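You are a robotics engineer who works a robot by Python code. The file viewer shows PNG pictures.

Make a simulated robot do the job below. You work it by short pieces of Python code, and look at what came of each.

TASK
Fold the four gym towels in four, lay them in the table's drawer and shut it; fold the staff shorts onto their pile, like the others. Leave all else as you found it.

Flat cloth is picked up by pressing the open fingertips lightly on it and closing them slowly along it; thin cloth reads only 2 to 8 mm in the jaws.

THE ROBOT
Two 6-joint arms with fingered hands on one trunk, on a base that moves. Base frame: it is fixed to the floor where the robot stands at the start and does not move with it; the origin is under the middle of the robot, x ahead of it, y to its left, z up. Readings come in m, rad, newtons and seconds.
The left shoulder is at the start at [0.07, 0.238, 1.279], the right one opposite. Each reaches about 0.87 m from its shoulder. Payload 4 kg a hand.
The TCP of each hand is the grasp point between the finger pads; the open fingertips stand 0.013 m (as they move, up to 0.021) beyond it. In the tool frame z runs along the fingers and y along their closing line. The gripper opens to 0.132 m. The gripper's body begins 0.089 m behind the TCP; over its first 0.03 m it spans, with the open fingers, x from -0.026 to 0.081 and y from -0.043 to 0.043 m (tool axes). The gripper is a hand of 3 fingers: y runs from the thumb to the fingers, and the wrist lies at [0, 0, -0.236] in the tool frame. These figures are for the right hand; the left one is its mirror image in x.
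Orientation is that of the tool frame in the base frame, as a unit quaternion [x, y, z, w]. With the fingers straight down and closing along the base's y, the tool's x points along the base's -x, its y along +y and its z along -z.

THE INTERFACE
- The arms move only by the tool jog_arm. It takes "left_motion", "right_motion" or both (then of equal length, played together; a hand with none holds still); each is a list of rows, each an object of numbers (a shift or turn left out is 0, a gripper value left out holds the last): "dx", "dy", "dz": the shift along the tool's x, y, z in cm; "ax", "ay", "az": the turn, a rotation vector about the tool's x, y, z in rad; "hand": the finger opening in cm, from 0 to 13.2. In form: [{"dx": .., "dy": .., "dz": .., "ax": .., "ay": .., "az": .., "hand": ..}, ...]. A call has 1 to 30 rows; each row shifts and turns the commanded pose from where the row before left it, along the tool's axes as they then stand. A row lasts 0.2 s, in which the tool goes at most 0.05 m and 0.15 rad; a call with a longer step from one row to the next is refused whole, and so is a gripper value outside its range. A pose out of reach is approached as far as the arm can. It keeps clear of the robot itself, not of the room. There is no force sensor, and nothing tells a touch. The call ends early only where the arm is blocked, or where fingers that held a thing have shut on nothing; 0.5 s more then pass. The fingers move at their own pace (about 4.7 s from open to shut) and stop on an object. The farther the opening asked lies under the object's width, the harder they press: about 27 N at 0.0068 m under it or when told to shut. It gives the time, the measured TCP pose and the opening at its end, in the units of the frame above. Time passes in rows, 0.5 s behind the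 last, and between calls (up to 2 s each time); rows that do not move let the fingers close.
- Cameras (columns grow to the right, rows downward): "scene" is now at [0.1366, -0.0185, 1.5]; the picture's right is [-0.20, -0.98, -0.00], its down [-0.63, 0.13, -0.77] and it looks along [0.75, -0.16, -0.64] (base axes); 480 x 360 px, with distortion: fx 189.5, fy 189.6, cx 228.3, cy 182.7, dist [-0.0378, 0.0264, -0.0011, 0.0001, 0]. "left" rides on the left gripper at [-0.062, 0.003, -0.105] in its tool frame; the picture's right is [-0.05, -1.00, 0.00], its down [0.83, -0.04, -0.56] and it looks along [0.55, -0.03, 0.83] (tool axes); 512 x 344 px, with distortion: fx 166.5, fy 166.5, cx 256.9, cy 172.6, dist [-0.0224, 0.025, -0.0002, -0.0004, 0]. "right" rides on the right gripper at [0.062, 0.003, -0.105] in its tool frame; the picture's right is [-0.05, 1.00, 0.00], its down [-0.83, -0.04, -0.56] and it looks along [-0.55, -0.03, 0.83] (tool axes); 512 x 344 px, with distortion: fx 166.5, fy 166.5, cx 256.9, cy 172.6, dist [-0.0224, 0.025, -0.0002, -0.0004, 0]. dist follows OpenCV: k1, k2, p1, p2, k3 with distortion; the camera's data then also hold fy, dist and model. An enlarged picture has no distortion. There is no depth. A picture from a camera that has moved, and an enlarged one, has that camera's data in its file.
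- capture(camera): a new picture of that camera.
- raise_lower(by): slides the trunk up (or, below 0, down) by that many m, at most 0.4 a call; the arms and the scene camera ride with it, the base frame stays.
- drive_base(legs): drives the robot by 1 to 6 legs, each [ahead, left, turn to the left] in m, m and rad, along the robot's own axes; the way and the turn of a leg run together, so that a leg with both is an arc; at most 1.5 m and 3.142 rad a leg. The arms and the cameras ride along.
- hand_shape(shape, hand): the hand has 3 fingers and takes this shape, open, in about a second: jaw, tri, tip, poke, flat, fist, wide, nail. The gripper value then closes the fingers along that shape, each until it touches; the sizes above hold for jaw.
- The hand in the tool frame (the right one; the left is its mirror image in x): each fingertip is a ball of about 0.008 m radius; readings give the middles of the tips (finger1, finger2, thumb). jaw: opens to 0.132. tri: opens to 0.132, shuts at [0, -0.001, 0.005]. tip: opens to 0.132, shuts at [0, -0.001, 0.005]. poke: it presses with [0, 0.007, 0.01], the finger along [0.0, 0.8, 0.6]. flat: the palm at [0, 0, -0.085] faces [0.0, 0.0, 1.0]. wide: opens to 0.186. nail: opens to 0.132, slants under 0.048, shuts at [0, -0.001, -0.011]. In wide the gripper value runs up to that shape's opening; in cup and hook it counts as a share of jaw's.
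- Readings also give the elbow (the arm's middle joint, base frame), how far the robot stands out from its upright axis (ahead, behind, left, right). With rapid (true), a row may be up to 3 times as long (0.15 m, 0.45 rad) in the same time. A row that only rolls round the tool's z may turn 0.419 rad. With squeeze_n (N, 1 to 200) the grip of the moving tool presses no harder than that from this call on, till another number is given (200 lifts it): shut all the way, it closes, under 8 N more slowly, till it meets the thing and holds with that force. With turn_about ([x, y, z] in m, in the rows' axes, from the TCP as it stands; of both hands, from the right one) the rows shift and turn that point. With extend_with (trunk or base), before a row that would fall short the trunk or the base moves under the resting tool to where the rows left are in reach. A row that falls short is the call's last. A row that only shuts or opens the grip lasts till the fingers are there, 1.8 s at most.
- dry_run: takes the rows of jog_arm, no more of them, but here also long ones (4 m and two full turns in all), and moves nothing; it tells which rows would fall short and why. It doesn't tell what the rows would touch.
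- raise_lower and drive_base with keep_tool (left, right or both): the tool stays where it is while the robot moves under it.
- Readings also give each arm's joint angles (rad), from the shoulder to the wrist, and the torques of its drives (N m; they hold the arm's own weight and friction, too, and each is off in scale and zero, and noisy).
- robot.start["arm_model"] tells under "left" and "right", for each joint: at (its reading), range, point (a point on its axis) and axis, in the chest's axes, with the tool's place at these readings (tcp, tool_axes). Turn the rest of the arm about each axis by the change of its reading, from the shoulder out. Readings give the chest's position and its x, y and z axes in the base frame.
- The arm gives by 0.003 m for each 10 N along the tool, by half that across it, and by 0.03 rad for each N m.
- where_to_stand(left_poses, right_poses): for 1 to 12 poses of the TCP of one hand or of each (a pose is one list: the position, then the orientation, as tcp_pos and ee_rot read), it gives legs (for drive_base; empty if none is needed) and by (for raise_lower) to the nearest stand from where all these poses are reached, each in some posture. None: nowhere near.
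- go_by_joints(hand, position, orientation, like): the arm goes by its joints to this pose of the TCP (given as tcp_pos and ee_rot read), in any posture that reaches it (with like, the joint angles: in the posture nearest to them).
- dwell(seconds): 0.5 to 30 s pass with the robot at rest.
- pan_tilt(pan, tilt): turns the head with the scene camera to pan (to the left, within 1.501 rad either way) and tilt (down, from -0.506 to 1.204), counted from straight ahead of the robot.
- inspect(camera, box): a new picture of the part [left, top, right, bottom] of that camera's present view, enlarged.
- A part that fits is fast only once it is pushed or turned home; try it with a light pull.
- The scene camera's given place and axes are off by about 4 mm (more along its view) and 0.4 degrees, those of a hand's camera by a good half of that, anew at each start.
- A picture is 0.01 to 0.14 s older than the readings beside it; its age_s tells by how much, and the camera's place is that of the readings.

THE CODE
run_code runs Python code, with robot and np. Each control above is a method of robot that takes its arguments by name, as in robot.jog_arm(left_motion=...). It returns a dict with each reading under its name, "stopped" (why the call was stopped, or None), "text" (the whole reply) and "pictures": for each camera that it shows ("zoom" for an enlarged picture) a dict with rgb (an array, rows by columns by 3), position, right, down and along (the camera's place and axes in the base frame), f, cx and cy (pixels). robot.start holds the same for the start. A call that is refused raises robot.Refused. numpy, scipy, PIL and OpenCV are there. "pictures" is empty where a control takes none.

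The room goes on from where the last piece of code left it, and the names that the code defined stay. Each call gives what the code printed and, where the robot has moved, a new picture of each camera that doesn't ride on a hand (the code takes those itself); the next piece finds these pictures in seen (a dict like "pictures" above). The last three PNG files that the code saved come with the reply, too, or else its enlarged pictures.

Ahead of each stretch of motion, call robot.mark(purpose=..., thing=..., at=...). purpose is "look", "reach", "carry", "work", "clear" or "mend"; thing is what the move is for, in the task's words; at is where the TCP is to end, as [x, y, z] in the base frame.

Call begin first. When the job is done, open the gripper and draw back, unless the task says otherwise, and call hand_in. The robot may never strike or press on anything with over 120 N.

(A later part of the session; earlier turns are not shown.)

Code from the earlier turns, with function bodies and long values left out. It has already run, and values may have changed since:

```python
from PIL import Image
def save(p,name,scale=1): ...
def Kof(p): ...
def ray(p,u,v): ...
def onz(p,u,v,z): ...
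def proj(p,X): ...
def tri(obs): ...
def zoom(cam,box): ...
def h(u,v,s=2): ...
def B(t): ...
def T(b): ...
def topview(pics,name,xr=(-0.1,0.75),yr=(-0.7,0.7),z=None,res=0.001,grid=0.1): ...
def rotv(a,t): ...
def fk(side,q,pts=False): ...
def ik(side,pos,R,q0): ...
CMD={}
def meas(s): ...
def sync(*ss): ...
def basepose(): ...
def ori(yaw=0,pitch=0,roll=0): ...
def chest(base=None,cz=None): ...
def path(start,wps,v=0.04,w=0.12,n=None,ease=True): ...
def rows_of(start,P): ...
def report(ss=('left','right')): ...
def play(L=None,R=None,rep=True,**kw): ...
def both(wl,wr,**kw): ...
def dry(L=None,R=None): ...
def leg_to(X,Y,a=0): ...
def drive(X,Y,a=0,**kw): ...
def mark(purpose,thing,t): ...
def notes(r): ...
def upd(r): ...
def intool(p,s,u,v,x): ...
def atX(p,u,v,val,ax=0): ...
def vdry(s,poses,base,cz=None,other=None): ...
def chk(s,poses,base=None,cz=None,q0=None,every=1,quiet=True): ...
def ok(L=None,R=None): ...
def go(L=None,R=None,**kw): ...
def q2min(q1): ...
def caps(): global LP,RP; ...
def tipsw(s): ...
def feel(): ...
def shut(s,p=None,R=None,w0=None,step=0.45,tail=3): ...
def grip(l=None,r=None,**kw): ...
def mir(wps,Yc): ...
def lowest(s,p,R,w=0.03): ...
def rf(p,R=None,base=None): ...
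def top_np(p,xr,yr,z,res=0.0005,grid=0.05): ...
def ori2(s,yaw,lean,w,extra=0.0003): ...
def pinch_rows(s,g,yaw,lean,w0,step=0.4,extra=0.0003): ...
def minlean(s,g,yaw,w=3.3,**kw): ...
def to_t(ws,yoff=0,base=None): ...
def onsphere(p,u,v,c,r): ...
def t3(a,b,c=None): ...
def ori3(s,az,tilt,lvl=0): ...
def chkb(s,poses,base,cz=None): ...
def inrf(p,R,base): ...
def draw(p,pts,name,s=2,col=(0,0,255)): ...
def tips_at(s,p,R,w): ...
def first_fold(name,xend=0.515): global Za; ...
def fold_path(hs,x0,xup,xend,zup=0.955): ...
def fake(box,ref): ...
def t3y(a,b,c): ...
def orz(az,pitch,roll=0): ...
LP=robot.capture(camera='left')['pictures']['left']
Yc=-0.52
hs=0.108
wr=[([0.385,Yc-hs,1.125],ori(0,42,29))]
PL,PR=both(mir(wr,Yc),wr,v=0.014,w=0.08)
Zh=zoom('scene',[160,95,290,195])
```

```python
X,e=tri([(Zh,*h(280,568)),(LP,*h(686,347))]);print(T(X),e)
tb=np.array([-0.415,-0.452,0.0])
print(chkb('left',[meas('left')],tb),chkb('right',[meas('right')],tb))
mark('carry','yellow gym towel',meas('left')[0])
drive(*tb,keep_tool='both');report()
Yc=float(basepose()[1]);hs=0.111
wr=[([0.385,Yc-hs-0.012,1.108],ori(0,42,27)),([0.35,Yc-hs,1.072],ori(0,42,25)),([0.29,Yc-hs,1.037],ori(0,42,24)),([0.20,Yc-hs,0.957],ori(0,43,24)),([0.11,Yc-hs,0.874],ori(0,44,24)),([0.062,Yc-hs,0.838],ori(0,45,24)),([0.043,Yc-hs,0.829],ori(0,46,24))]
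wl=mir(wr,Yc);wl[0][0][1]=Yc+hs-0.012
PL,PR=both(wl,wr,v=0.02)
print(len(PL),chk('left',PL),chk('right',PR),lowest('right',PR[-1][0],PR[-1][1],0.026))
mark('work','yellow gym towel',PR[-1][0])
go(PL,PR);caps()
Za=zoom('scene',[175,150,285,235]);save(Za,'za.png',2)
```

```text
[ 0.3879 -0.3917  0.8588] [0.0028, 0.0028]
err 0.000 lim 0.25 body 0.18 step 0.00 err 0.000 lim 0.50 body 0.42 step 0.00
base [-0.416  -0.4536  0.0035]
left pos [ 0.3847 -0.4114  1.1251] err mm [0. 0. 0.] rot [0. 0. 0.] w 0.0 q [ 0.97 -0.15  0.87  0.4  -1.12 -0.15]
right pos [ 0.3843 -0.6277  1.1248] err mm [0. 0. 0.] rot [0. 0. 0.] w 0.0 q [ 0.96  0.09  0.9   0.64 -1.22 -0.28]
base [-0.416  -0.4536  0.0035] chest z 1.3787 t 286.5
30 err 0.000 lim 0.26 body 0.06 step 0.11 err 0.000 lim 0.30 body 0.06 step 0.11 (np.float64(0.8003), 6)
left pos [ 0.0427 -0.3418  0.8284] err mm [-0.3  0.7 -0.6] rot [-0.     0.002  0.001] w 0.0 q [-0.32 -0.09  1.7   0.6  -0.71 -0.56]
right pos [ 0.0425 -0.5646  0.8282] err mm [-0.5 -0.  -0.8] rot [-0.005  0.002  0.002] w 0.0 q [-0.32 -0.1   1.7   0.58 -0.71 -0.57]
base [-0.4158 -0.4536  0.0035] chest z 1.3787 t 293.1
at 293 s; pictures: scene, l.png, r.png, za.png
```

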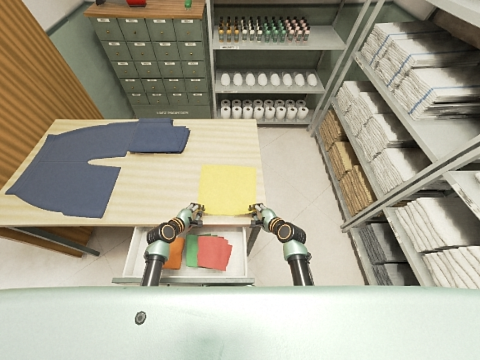

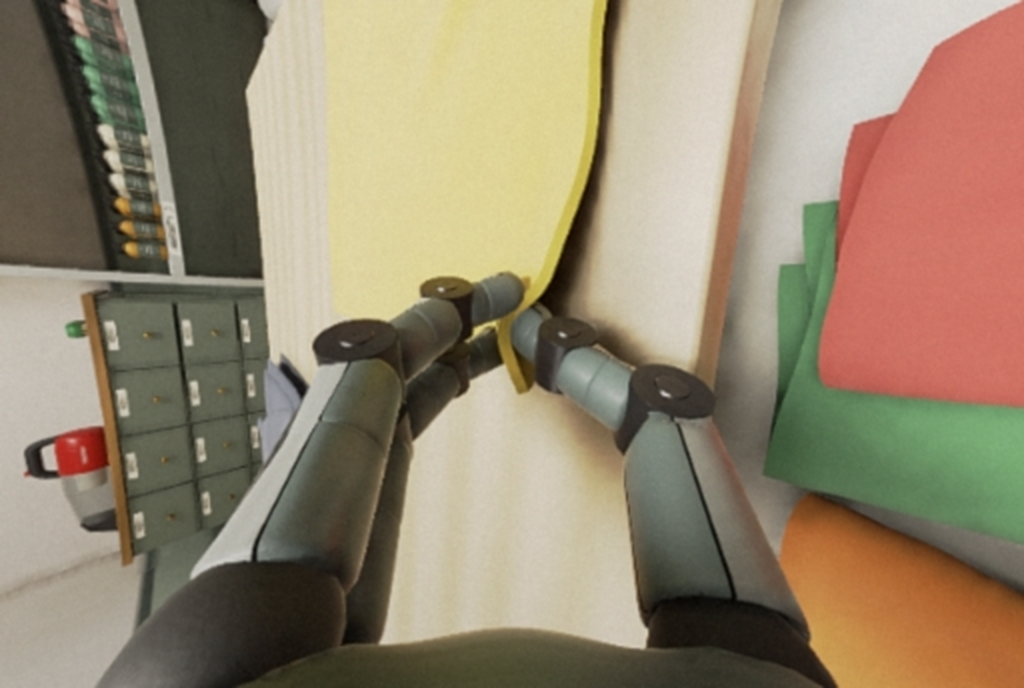

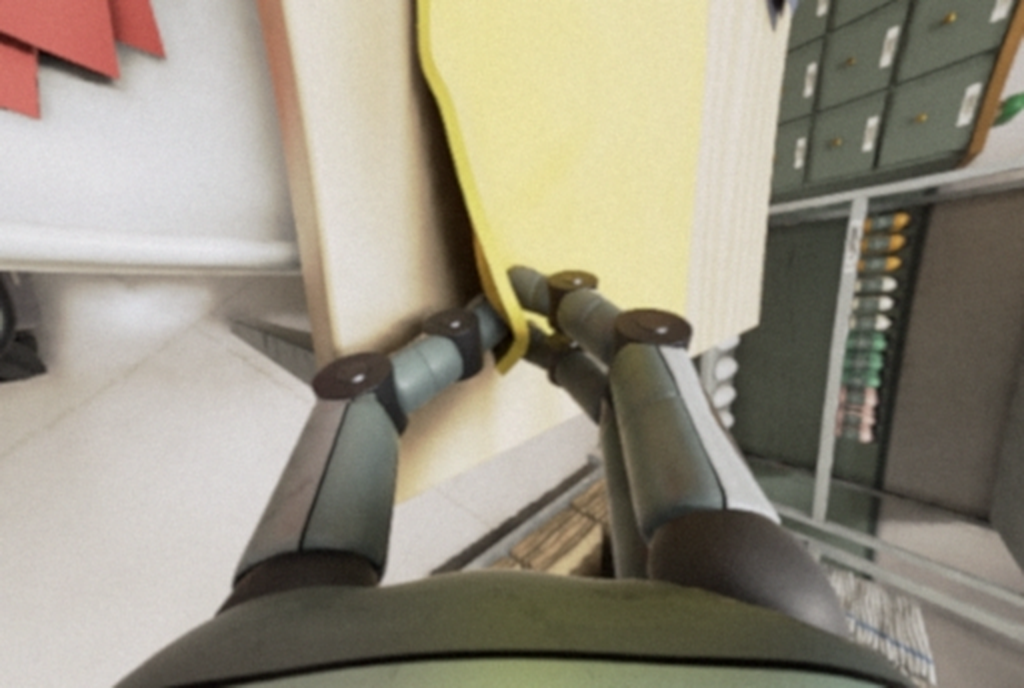

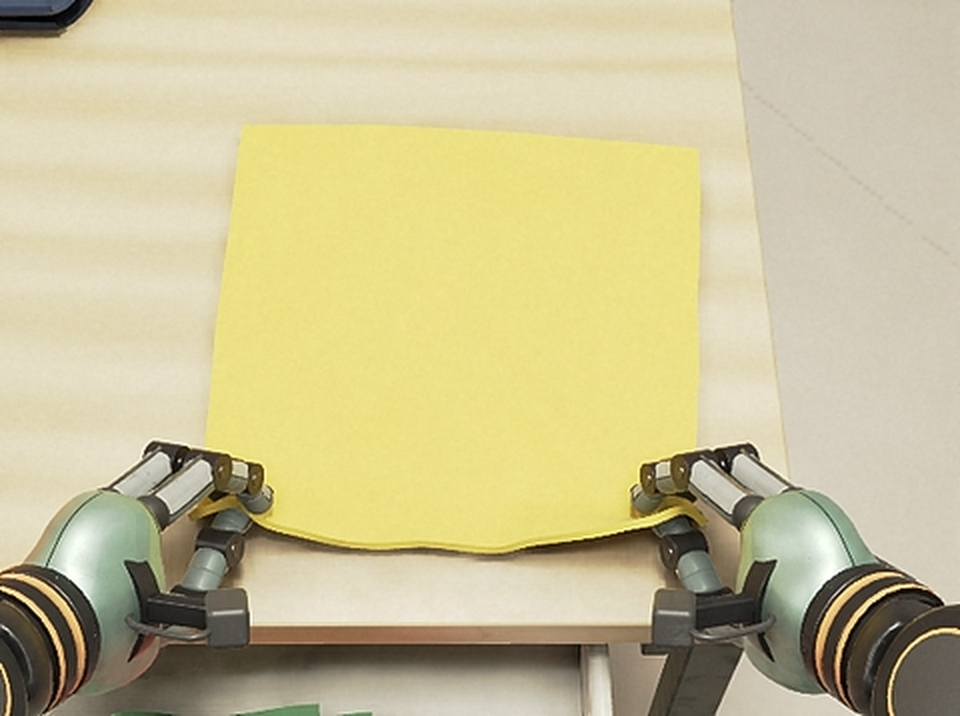

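```python
_=top_np(Za,(-0.02,0.38),(-0.68,-0.24),0.804)
print([T(onz(Za,*h(*uv),0.804)) for uv in((242,126),(699,149))])
mark('clear','yellow gym towel',[0.01,Yc-hs-0.01,0.84])
grip(2.6,2.6)
wr=[([0.012,Yc-hs-0.008,0.836],ori(0,45,24),2.6),([0.02,Yc-hs-0.025,0.878],ori(0,34,21),3.3),([0.12,Yc-hs-0.025,0.872],ori(0,12,13),3.3),([0.165,Yc-hs-0.018,0.848],ori2('right',0,6,3.3),3.3)]
PL,PR=both(mir(wr,Yc),wr,v=0.022,w=0.09)
print(len(PL),chk('left',PL),chk('right',PR))
mark('reach','yellow gym towel',wr[-1][0])
go(PL,PR)
LP=robot.capture(camera='left')['pictures']['left'];RP=robot.capture(camera='right')['pictures']['right']
a=top_np(LP,(-0.02,0.38),(-0.47,-0.24),0.808);b=top_np(RP,(-0.02,0.38),(-0.68,-0.45),0.803)
Image.fromarray(np.concatenate([a,b],1)).save('t3.png')
Za=zoom('scene',[175,150,285,235]);save(Za,'za.png',2)
```

```text
[array([ 0.3094, -0.3169,  0.804 ]), array([ 0.2918, -0.596 ,  0.804 ])]
13 err 0.000 lim 0.24 body 0.02 step 0.19 err 0.000 lim 0.24 body 0.02 step 0.19
left pos [ 0.1646 -0.3242  0.8483] err mm [-0.4  0.4  0.3] rot [-0.003 -0.    -0.002] w 0.0335 q [ 0.52 -0.16  1.03 -0.04 -1.49  0.08]
right pos [ 0.1639 -0.5823  0.8476] err mm [-1.1  0.3 -0.4] rot [0.    0.001 0.002] w 0.033 q [ 0.52 -0.17  1.03 -0.04 -1.49  0.08]
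base [-0.4158 -0.4536  0.0035] chest z 1.3787 t 297.4
at 297 s; pictures: scene, t3.png, za.png
```

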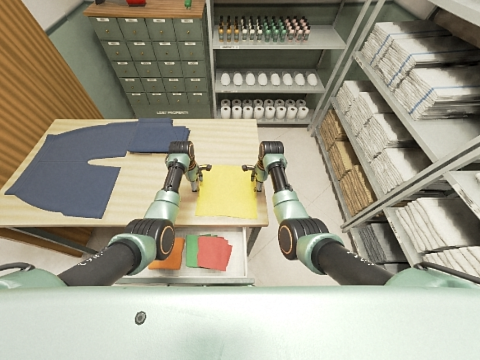

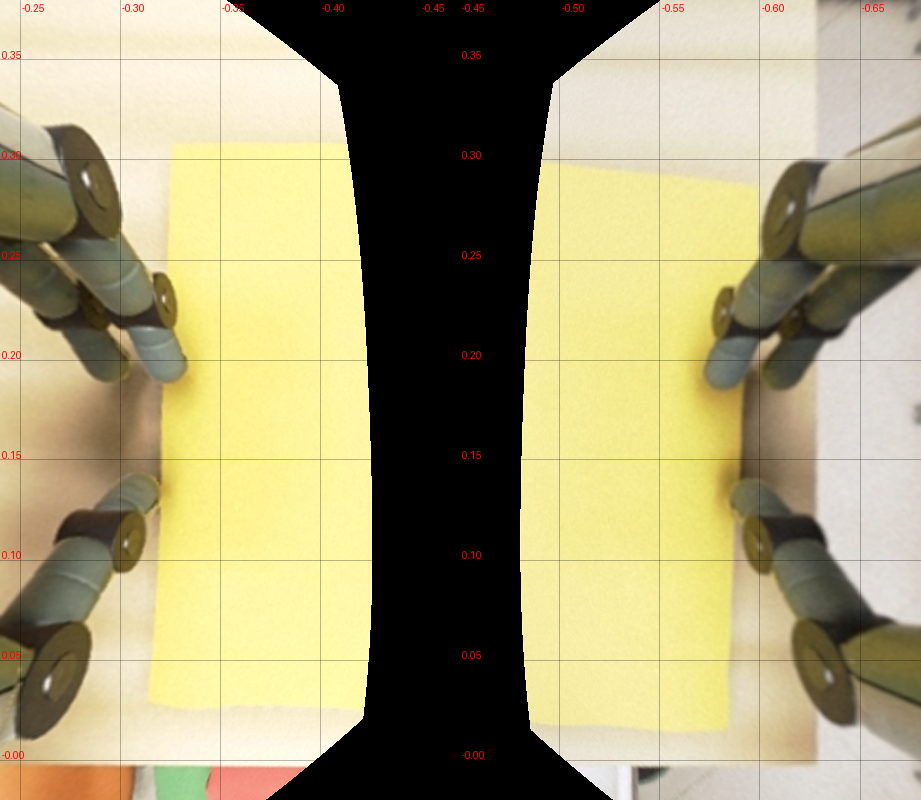

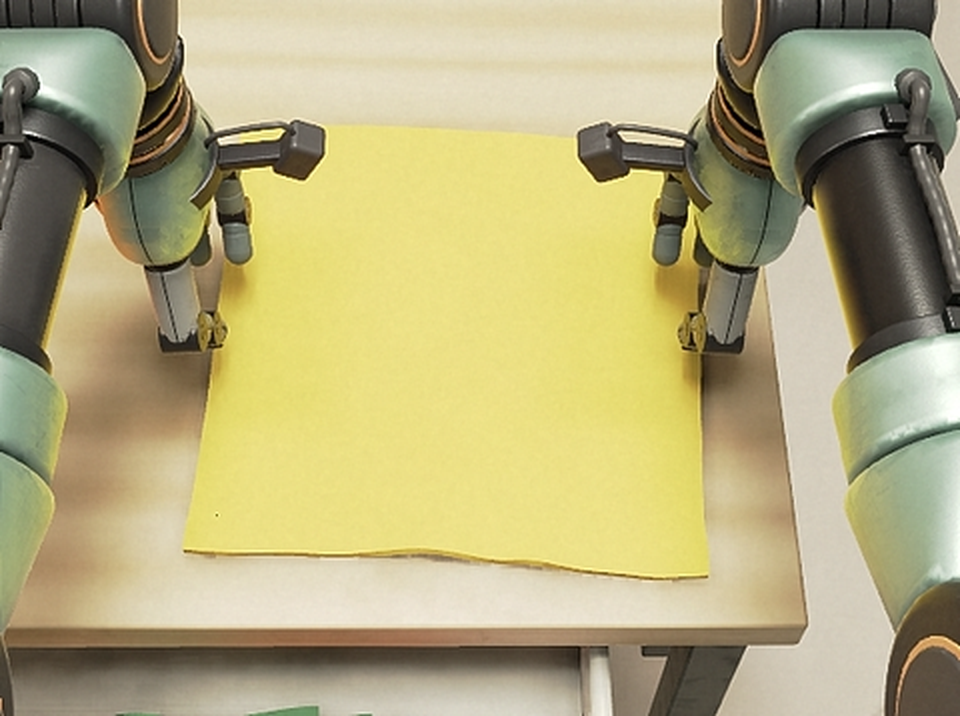

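```python
gl=np.array([0.171,-0.341,0.8125]);gr=np.array([0.154,-0.570,0.8125])
ll,lr=minlean('left',gl,-3),minlean('right',gr,-3);print(ll,lr)
mark('work','yellow gym towel',gr)
PL,PR=both([(gl+[0,0,0.012],ori2('left',-3,ll,3.3)),(gl,ori2('left',-3,ll,3.3))],[(gr+[0,0,0.012],ori2('right',-3,lr,3.3)),(gr,ori2('right',-3,lr,3.3))],n=6)
PL+=pinch_rows('left',gl,-3,ll,3.3);PR+=pinch_rows('right',gr,-3,lr,3.3)
go(PL,PR);feel();caps()
save(zoom('scene',[185,155,275,228]),'za.png',2)
```

```text
0 5
left pos [ 0.1718 -0.3411  0.8146] err mm [ 0.8 -0.1  2.1] rot [ 0.003 -0.002  0.002] w 0.011 q [ 0.62 -0.22  0.74 -0.19 -1.33  0.12]
right pos [ 0.1552 -0.5692  0.815 ] err mm [1.2 0.8 2.5] rot [-0.    -0.001  0.001] w 0.0088 q [ 0.47 -0.2   0.98 -0.1  -1.36  0.15]
base [-0.4158 -0.4536  0.0035] chest z 1.3787 t 301.2
left tips [[-0.0126, 0.0082, 0.0023], [0.012, 0.008, 0.0028], [-0.0001, -0.0078, 0.0022]] tq [11.55, -2.99, 0.03, 4.76, 0.02, 0.0, 0.01] tipz [0.8127 0.8122 0.812 ]
right tips [[0.0118, 0.007, 0.0031], [-0.0121, 0.0082, 0.0029], [0.0, -0.0067, 0.0004]] tq [10.64, -3.17, -0.4, 3.71, 0.04, -0.04, 0.03] tipz [0.8136 0.8118 0.814 ]
at 302 s; pictures: scene, l.png, r.png, za.png
```

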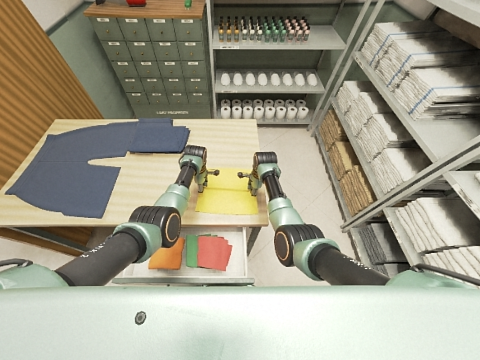

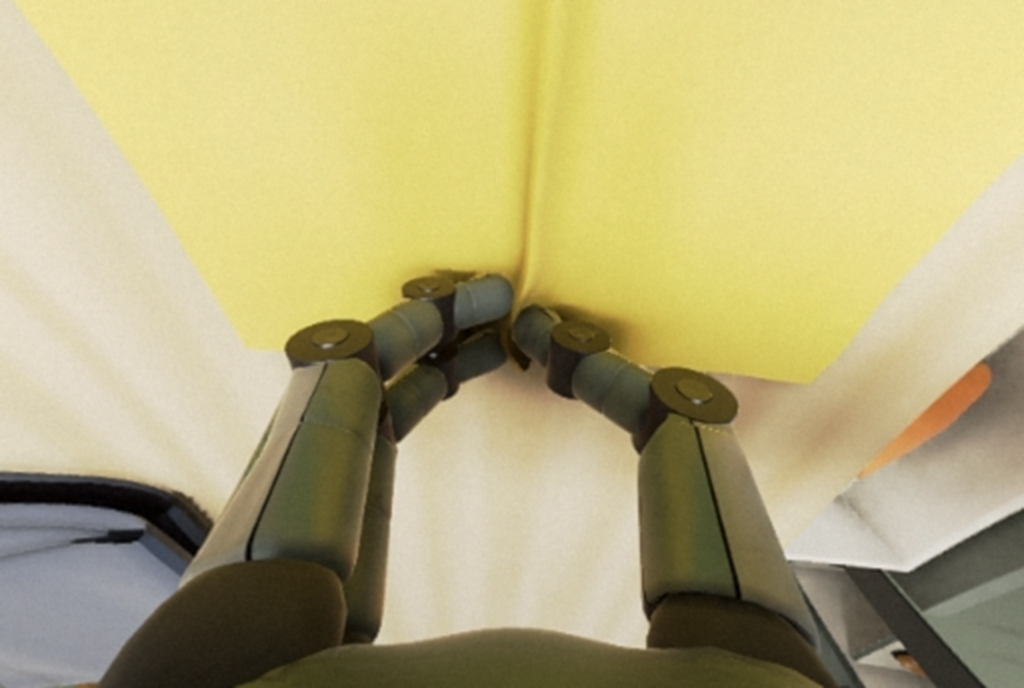

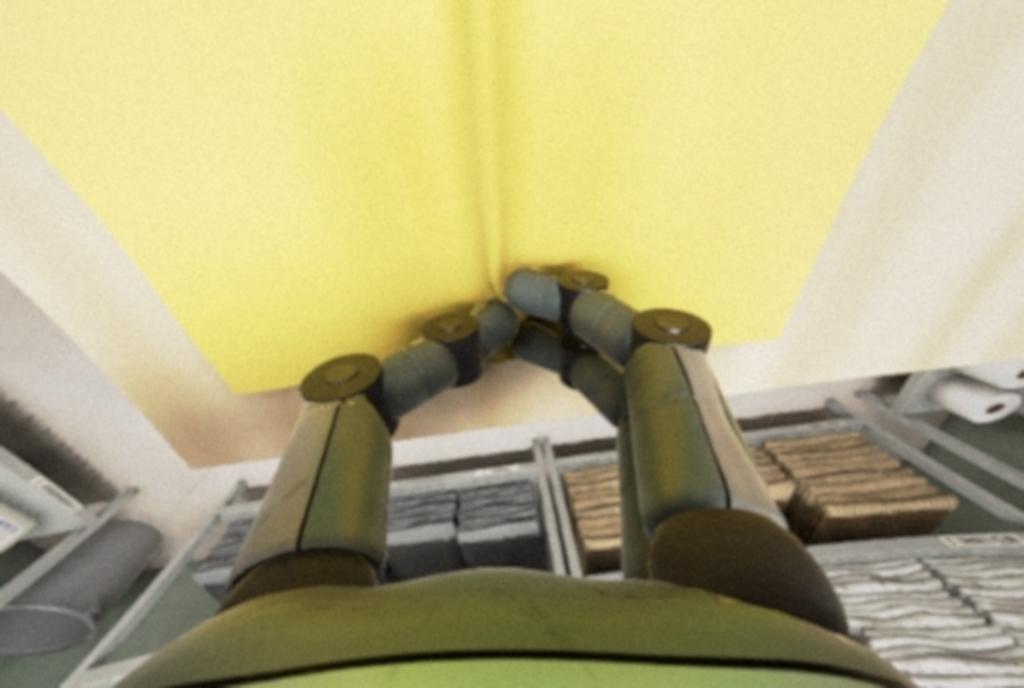

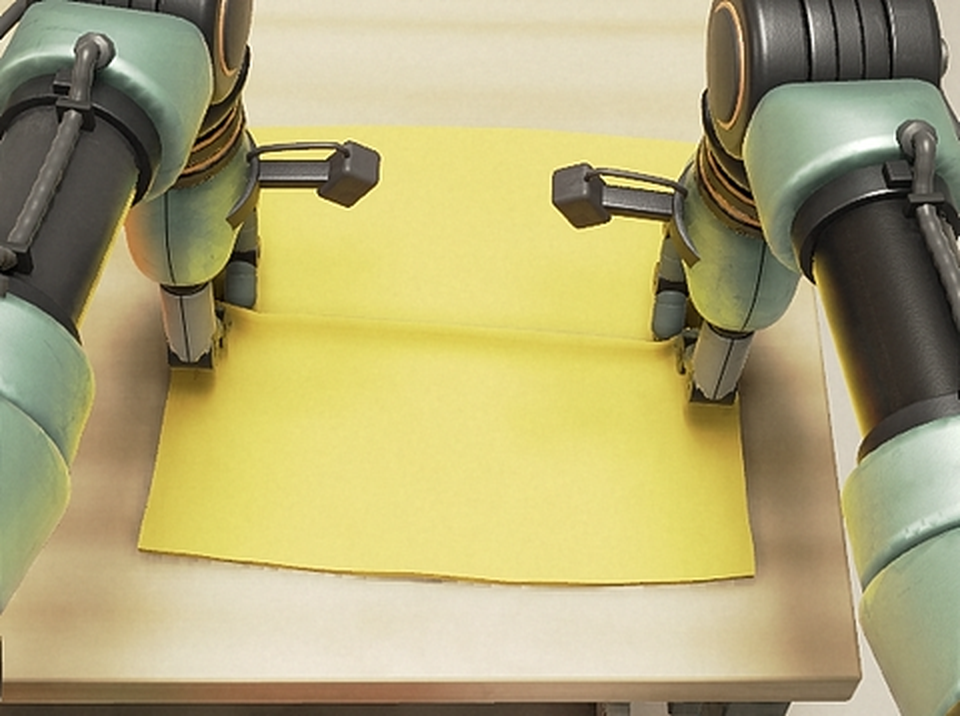

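```python
for nm,s,p,uv,z in[('L far','left',LP,(244,347),.808),('L near','left',LP,(811,383),.808),('R near','right',RP,(235,393),.803),('R far','right',RP,(782,338),.803)]:
    c=T(onz(p,*h(*uv),z));print(nm,c,np.linalg.norm((c-meas(s)[0])[:2]))
first_fold('yellow gym towel',0.515)
_=topview([Za],'t1.png',xr=(0.0,0.35),yr=(-0.68,-0.22),z=0.807,res=0.0005,grid=0.05)
```

```text
L far [ 0.2869 -0.3239  0.808 ] 0.11635548744414254
L near [ 0.0489 -0.3141  0.808 ] 0.12589054557367838
R near [ 0.0374 -0.5882  0.803 ] 0.11926730777181825
R far [ 0.2742 -0.5973  0.803 ] 0.12228815824108435
0.11536024221730205 [ 0.5793 -0.0035  0.8148]
25 err 0.000 lim 0.19 body 0.02 step 0.14 err 0.000 lim 0.21 body 0.01 step 0.07
left pos [ 0.0981 -0.3392  0.8285] err mm [-0.7  0.8 -0.5] rot [ 0.001 -0.003  0.   ] w 0.009 q [-0.17 -0.11  1.58  0.48 -0.7  -0.47]
right pos [ 0.0992 -0.5702  0.8286] err mm [-0.4  0.5 -0.4] rot [-0.002  0.001  0.005] w 0.008 q [-0.16 -0.1   1.58  0.48 -0.71 -0.48]
base [-0.4158 -0.4536  0.0035] chest z 1.3787 t 307.4
left pos [ 0.0381 -0.2944  0.8843] err mm [-0.6  0.8 -0.7] rot [ 0.001 -0.004 -0.   ] w 0.027 q [-0.29 -0.04  1.98  0.3  -1.1  -0.17]
right pos [ 0.0391 -0.6162  0.8844] err mm [-0.6 -0.3 -0.6] rot [-0.    -0.004 -0.003] w 0.0255 q [-0.29 -0.03  1.97  0.31 -1.1  -0.17]
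base [-0.4158 -0.4537  0.0035] chest z 1.3787 t 310.2
at 310 s; pictures: scene, z1.png, za.png, t1.png
```

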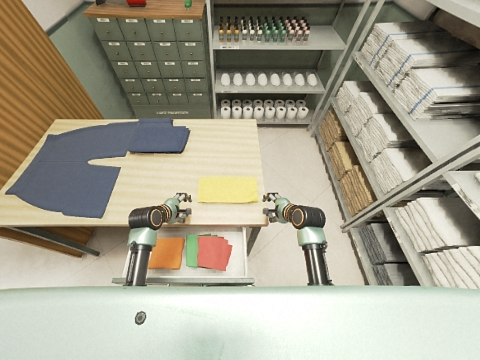

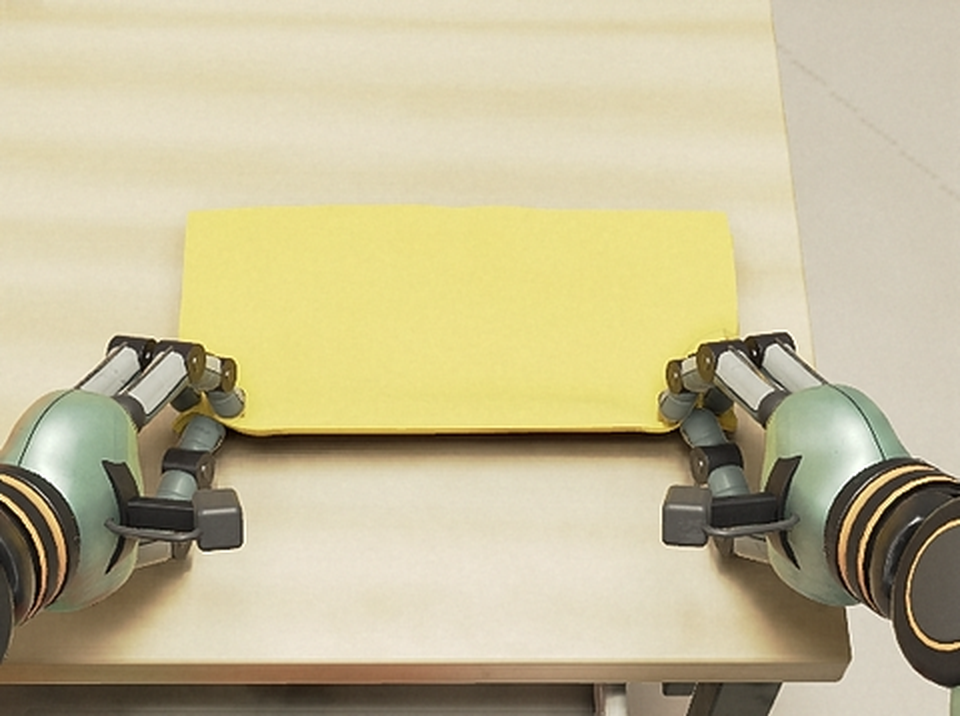

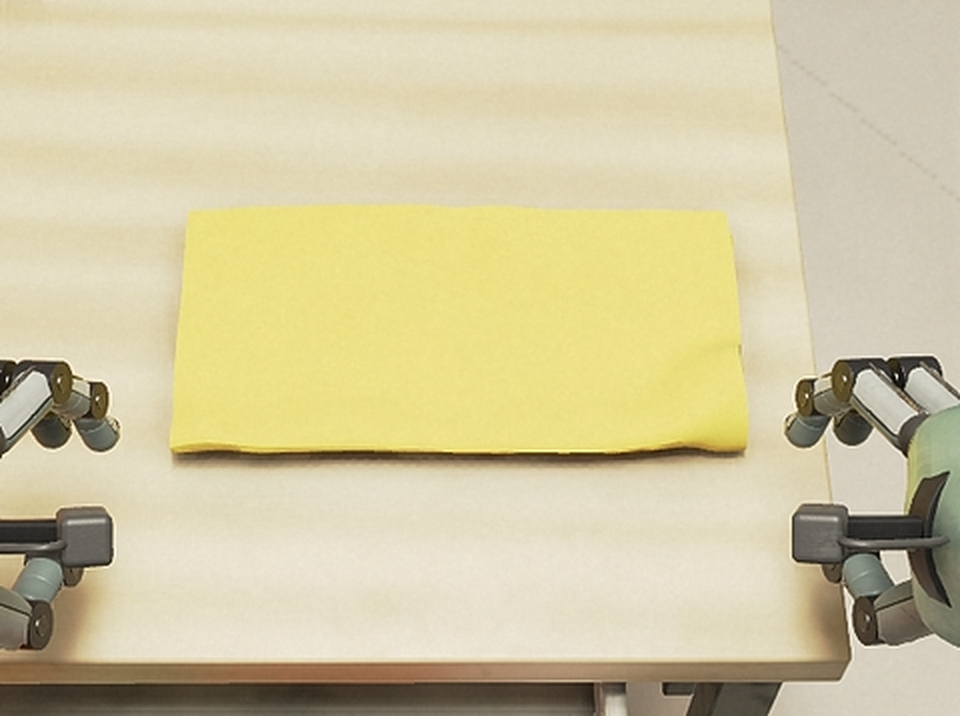

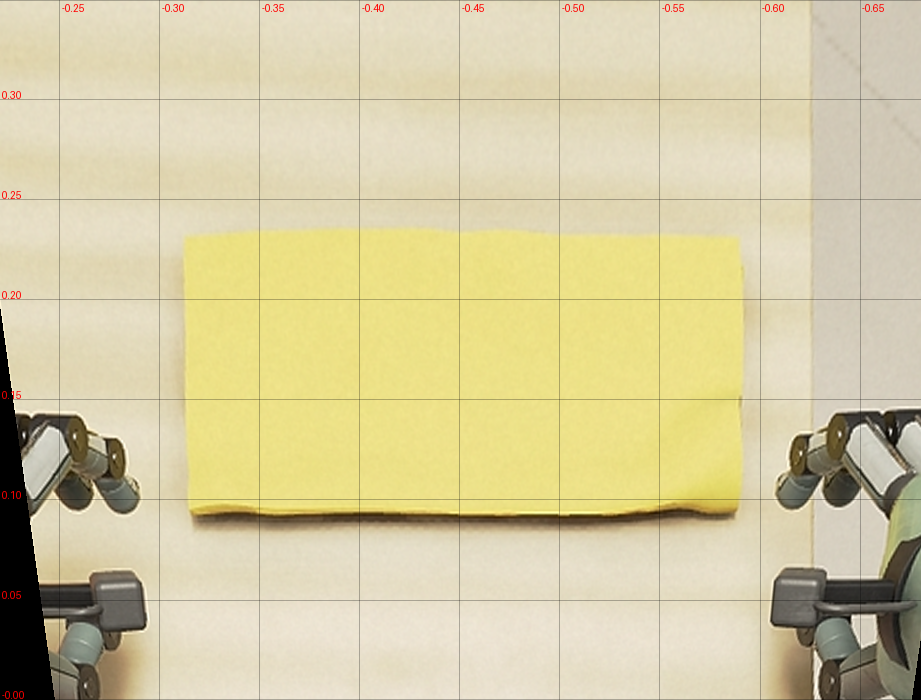

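```python
Zo2=zoom('scene',[140,230,195,275]);save(Zo2,'z1.png',2)
LP=robot.capture(camera='left')['pictures']['left'];save(LP,'l.png',2)
uv=proj(LP,[B([-0.10,-0.17,0.68])])[0];print(uv,T(LP['position']))
save(zoom('scene',[180,228,240,278]),'z2.png',2)
```

```text
[405.7052 237.8381] [-0.0276 -0.323   0.9834]
at 310 s; pictures: z1.png, l.png, z2.png
```

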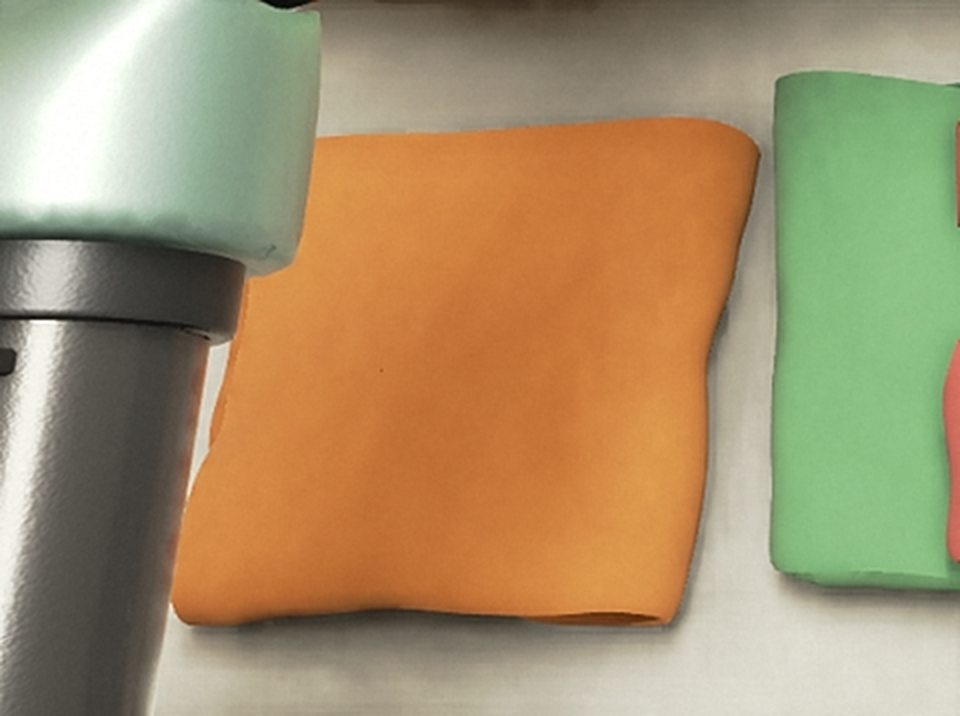

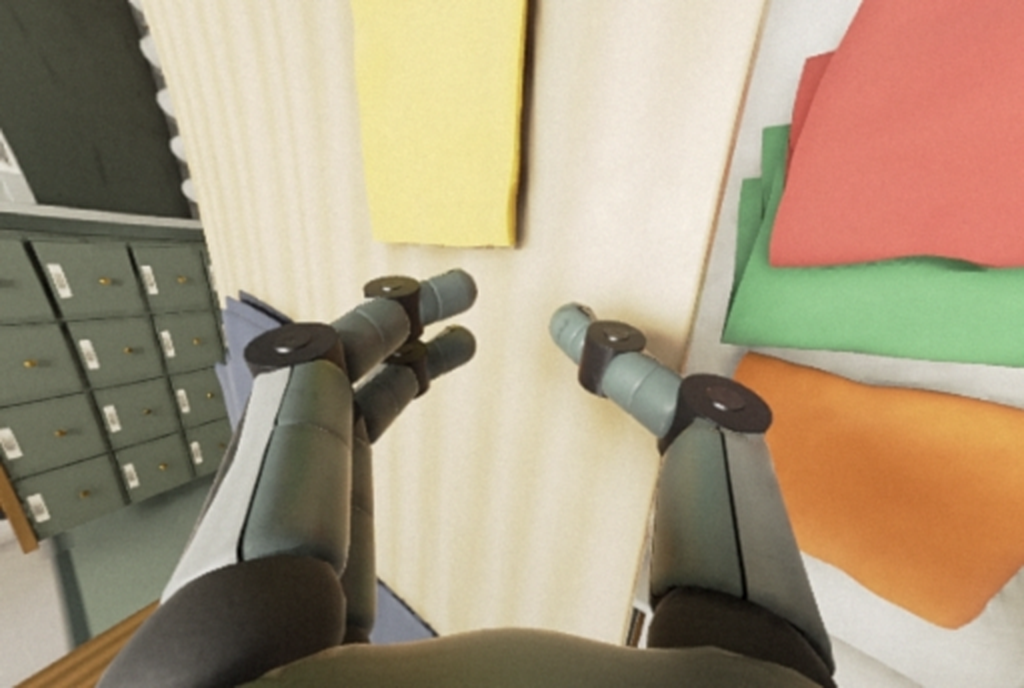

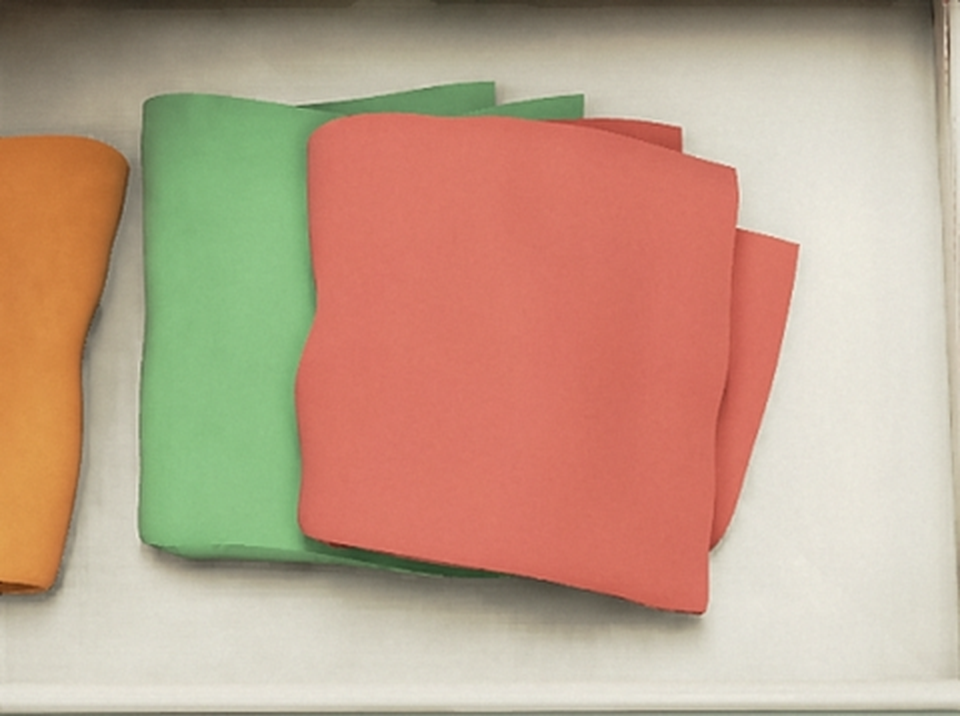

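```python
import os,glob
fs=sorted(glob.glob('*.png'));print(len(fs),fs[:12],fs[-25:])
sc=[]
for f in fs:
    if 'zoom' not in f: continue
    a=np.array(Image.open(f).convert('RGB')).astype(int)
    m=(a[...,0]>170)&(a[...,0]-a[...,2]>110)&(a[...,0]-a[...,1]>35)&(a[...,1]-a[...,2]>40)
    if m.mean()>0.08: sc.append((f,round(float(m.mean()),2)))
print(sc)
```

```text
20 ['hands.png', 'l.png', 'l0.png', 'l1.png', 'l2.png', 'r.png', 'r0.png', 'r1.png', 'r2.png', 's0.png', 't1.png', 't2.png'] ['hands.png', 'l.png', 'l0.png', 'l1.png', 'l2.png', 'r.png', 'r0.png', 'r1.png', 'r2.png', 's0.png', 't1.png', 't2.png', 't3.png', 'top0.png', 'z1.png', 'z2.png', 'z3.png', 'za.png', 'zb.png', 'zc.png']
[]
at 310 s; pictures: none, as the robot has not moved
```

```python
r=robot.capture(camera='scene'); SP=r['pictures']['scene']; save(SP,'s.png',2)
report()
```

```text
left pos [ 0.0381 -0.2944  0.8843] err mm [-0.6  0.8 -0.7] rot [ 0.001 -0.004 -0.   ] w 0.027 q [-0.29 -0.04  1.98  0.3  -1.1  -0.17]
right pos [ 0.0391 -0.6162  0.8844] err mm [-0.6 -0.3 -0.6] rot [-0.    -0.004 -0.003] w 0.0255 q [-0.29 -0.03  1.97  0.31 -1.1  -0.17]
base [-0.4158 -0.4537  0.0035] chest z 1.3787 t 310.2
at 310 s; pictures: s.png
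```

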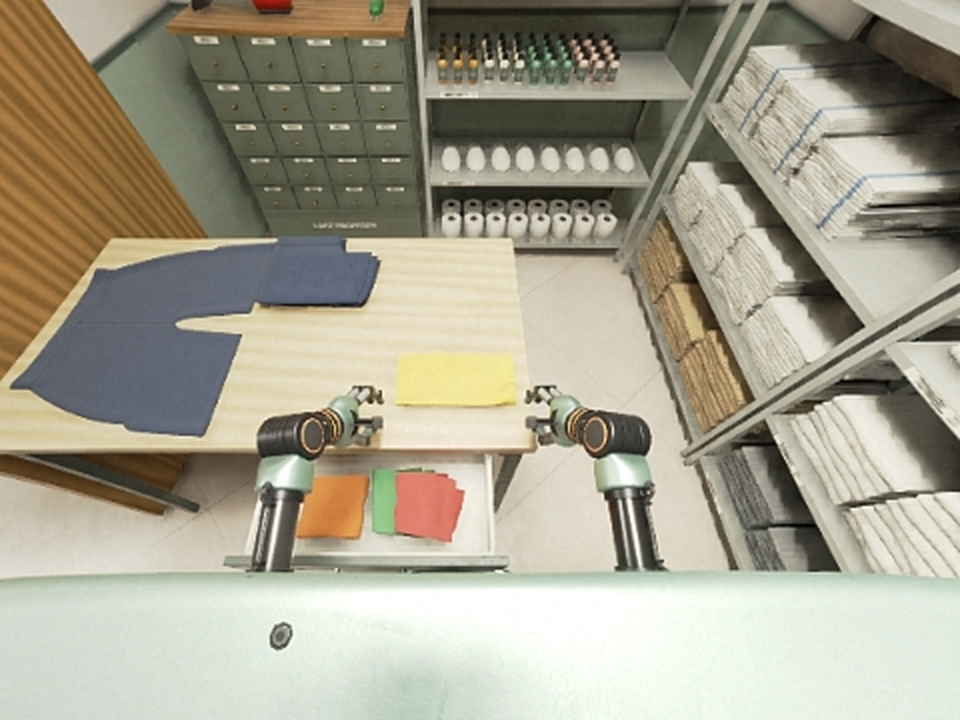

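```python
Z1=zoom('scene',[135,215,255,290]);save(Z1,'z1.png',2)
Z2=zoom('scene',[180,155,280,230]);save(Z2,'z2.png',2)
report()
```

```text
left pos [ 0.0381 -0.2944  0.8843] err mm [-0.6  0.8 -0.7] rot [ 0.001 -0.004 -0.   ] w 0.027 q [-0.29 -0.04  1.98  0.3  -1.1  -0.17]
right pos [ 0.0391 -0.6162  0.8844] err mm [-0.6 -0.3 -0.6] rot [-0.    -0.004 -0.003] w 0.0255 q [-0.29 -0.03  1.97  0.31 -1.1  -0.17]
base [-0.4158 -0.4537  0.0035] chest z 1.3787 t 310.2
at 310 s; pictures: z1.png, z2.png
```

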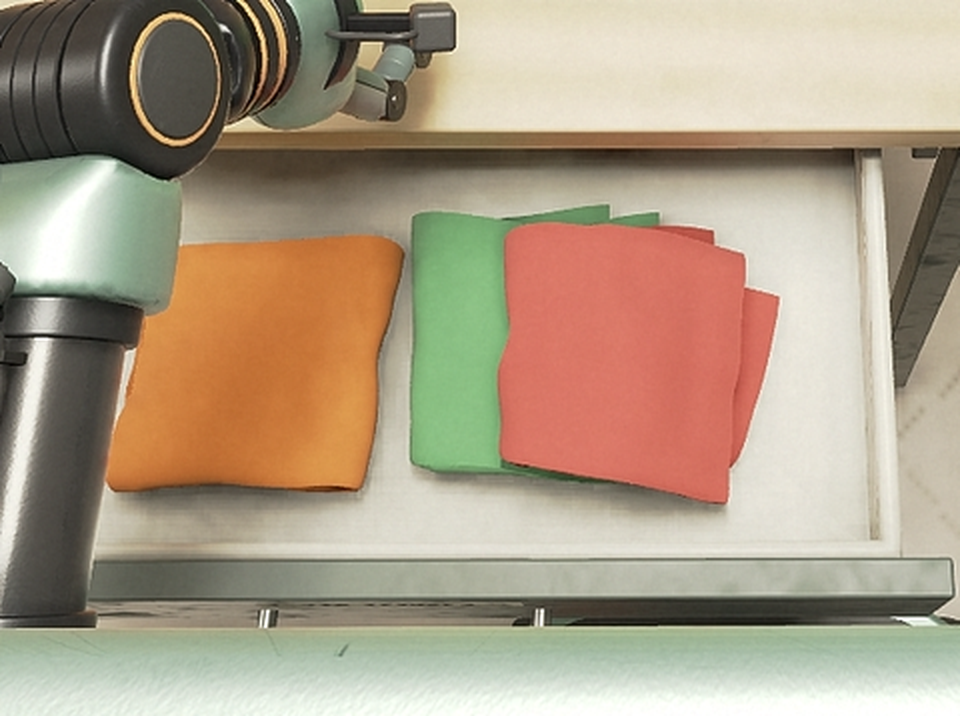

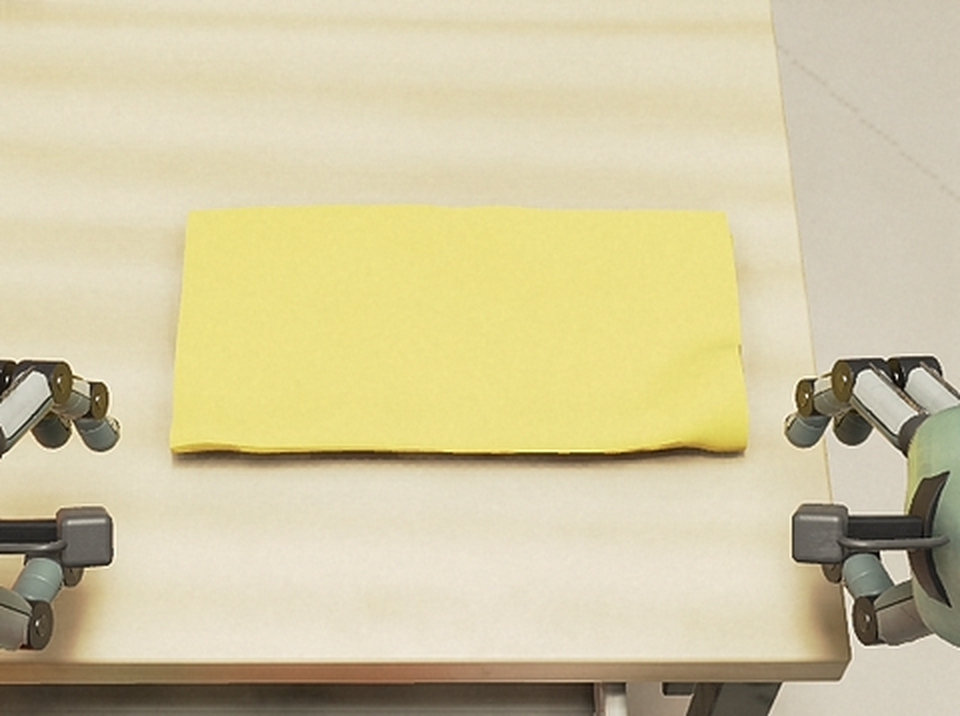

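```python
for s in ('left',):
    am=robot.start['arm_model'][s]
    print([(j['range']) for j in am['joints']] if isinstance(am,dict) and 'joints' in am else am)
g=np.array([0.158,-0.448,0.8145])
lay=[([-0.10,0.01,0.865],ori(-90,2,15)),([-0.10,-0.06,0.83],ori(-90,2,22)),([-0.10,-0.15,0.785],ori(-90,2,32)),([-0.10,-0.235,0.725],ori(-90,2,40))]
for bx in(-0.41,):
  for by in(-0.52,-0.55,-0.58,-0.61):
    for a in(0,0.15,0.3):
        b=(bx,by,a)
        t1=chkb('left',[(g,ori2('left',-90,0,4.2)),(g+[0,0,0.16],ori(-90,2,0))],b)
        t2=[chkb('left',[(np.array(p),R)],b)[:30] for p,R in lay]
        print(b,t1[:30],'|',t2[0],'|',t2[2],'|',t2[3])
```

```text
{'at': [0.09739, -0.00017, 0.0, 1.89613, 0.00035, -1.99229, 1.57115], 'range': [[-1.15192, 2.96706], [-0.40143, 2.56563], [0.0, 0.0], [0.03491, 2.51327], [-2.86234, 2.86234], [-2.00713, 2.00713], [-3.00197, 3.00197]], 'point': [[0.0681, 0.1687, 0.0004], [0.0681, 0.2385, 0.0004], [0.0776, 0.2384, -0.0953], [0.1295, 0.2382, -0.3156], [0.2338, 0.2382, -0.3014], [0.4293, 0.2383, -0.2131], [0.4294, 0.2382, -0.2681]], 'axis': [[0.0, -1.0, 0.0006], [0.9951, 0.0001, 0.0987], [0.0, 0.0, 0.0], [0.0, -1.0, 0.0008], [-0.9114, -0.0003, -0.4115], [-0.0001, -1.0, 0.001], [-0.0026, 0.001, 1.0]], 'slides': [False, False, False, False, False, False, False], 'tcp': [0.4299, 0.2381, -0.4494], 'tool_axes': [[-1.0, -0.0002, -0.0026], [-0.0002, 1.0, -0.001], [0.0026, -0.001, -1.0]]}
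(-0.41, -0.52, 0) err 0.000 lim 0.01 body -0.16  | err 0.000 lim 0.65 body 1.19 s | err 0.000 lim 0.42 body 0.18 s | err 0.000 lim 0.15 body -0.09 
(-0.41, -0.52, 0.15) err 0.042 lim 0.00 body -0.12  | err 0.000 lim 0.51 body 0.83 s | err 0.000 lim 0.28 body 0.03 s | err 0.000 lim 0.07 body -0.18 
(-0.41, -0.52, 0.3) err 0.087 lim 0.00 body -0.09  | err 0.000 lim 0.42 body 0.54 s | err 0.000 lim 0.14 body -0.10  | err 0.006 lim 0.00 body -0.24 
(-0.41, -0.55, 0) err 0.000 lim 0.07 body -0.10  | err 0.000 lim 0.63 body 1.27 s | err 0.000 lim 0.52 body 0.28 s | err 0.000 lim 0.22 body -0.02 
(-0.41, -0.55, 0.15) err 0.024 lim 0.00 body -0.14  | err 0.000 lim 0.56 body 0.89 s | err 0.000 lim 0.37 body 0.12 s | err 0.000 lim 0.13 body -0.11 
(-0.41, -0.55, 0.3) err 0.067 lim 0.00 body -0.09  | err 0.000 lim 0.46 body 0.61 s | err 0.000 lim 0.22 body -0.02  | err 0.000 lim 0.04 body -0.20 
(-0.41, -0.58, 0) err 0.000 lim 0.12 body -0.04  | err 0.000 lim 0.62 body 1.32 s | err 0.000 lim 0.61 body 0.38 s | err 0.000 lim 0.29 body 0.05 s
(-0.41, -0.58, 0.15) err 0.004 lim 0.00 body -0.16  | err 0.000 lim 0.61 body 0.94 s | err 0.000 lim 0.46 body 0.21 s | err 0.000 lim 0.19 body -0.05 
(-0.41, -0.58, 0.3) err 0.048 lim 0.00 body -0.09  | err 0.000 lim 0.50 body 0.66 s | err 0.000 lim 0.30 body 0.06 s | err 0.000 lim 0.10 body -0.14 
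(-0.41, -0.61, 0) err 0.000 lim 0.10 body 0.03 s | err 0.000 lim 0.63 body 1.35 s | err 0.000 lim 0.63 body 0.47 s | err 0.000 lim 0.36 body 0.12 s
(-0.41, -0.61, 0.15) err 0.000 lim 0.05 body -0.11  | err 0.000 lim 0.66 body 0.98 s | err 0.000 lim 0.54 body 0.30 s | err 0.000 lim 0.26 body 0.02 s
(-0.41, -0.61, 0.3) err 0.031 lim 0.00 body -0.10  | err 0.000 lim 0.54 body 0.70 s | err 0.000 lim 0.38 body 0.14 s | err 0.000 lim 0.16 body -0.08
at 310 s; pictures: none, as the robot has not moved
```

```python
mark('reach','yellow towel',[0.158,-0.448,0.84])
drive(-0.41,-0.618,0)
W0=4.4
PL=path(CMD['left'],[([0.11,-0.452,0.885],ori(-50,15,-6),3.6),([0.158,-0.448,0.845],ori2('left',-90,0,W0),W0)],v=0.03,w=0.125)
print(len(PL),chk('left',PL))
go(PL)
caps()
topview(LP,'t.png',(0.04,0.28),(-0.64,-0.27),z=0.811,res=0.0004,grid=0.02)
print(tipsw('left'))
```

```text
base [-0.4098 -0.622   0.0025]
16 err 0.000 lim 0.27 body 0.03 step 0.12
left pos [ 0.1578 -0.4477  0.8451] err mm [-0.2  0.3  0.1] rot [-0.003  0.001  0.001] w 0.043 q [ 0.51 -0.12  1.04 -0.08 -1.56 -1.51]
base [-0.4098 -0.6219  0.0025] chest z 1.3787 t 315.7
[[ 0.1455 -0.4775  0.8403]
 [ 0.1698 -0.4764  0.8399]
 [ 0.1577 -0.4169  0.8404]]
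at 316 s; pictures: scene, l.png, r.png, t.png
```

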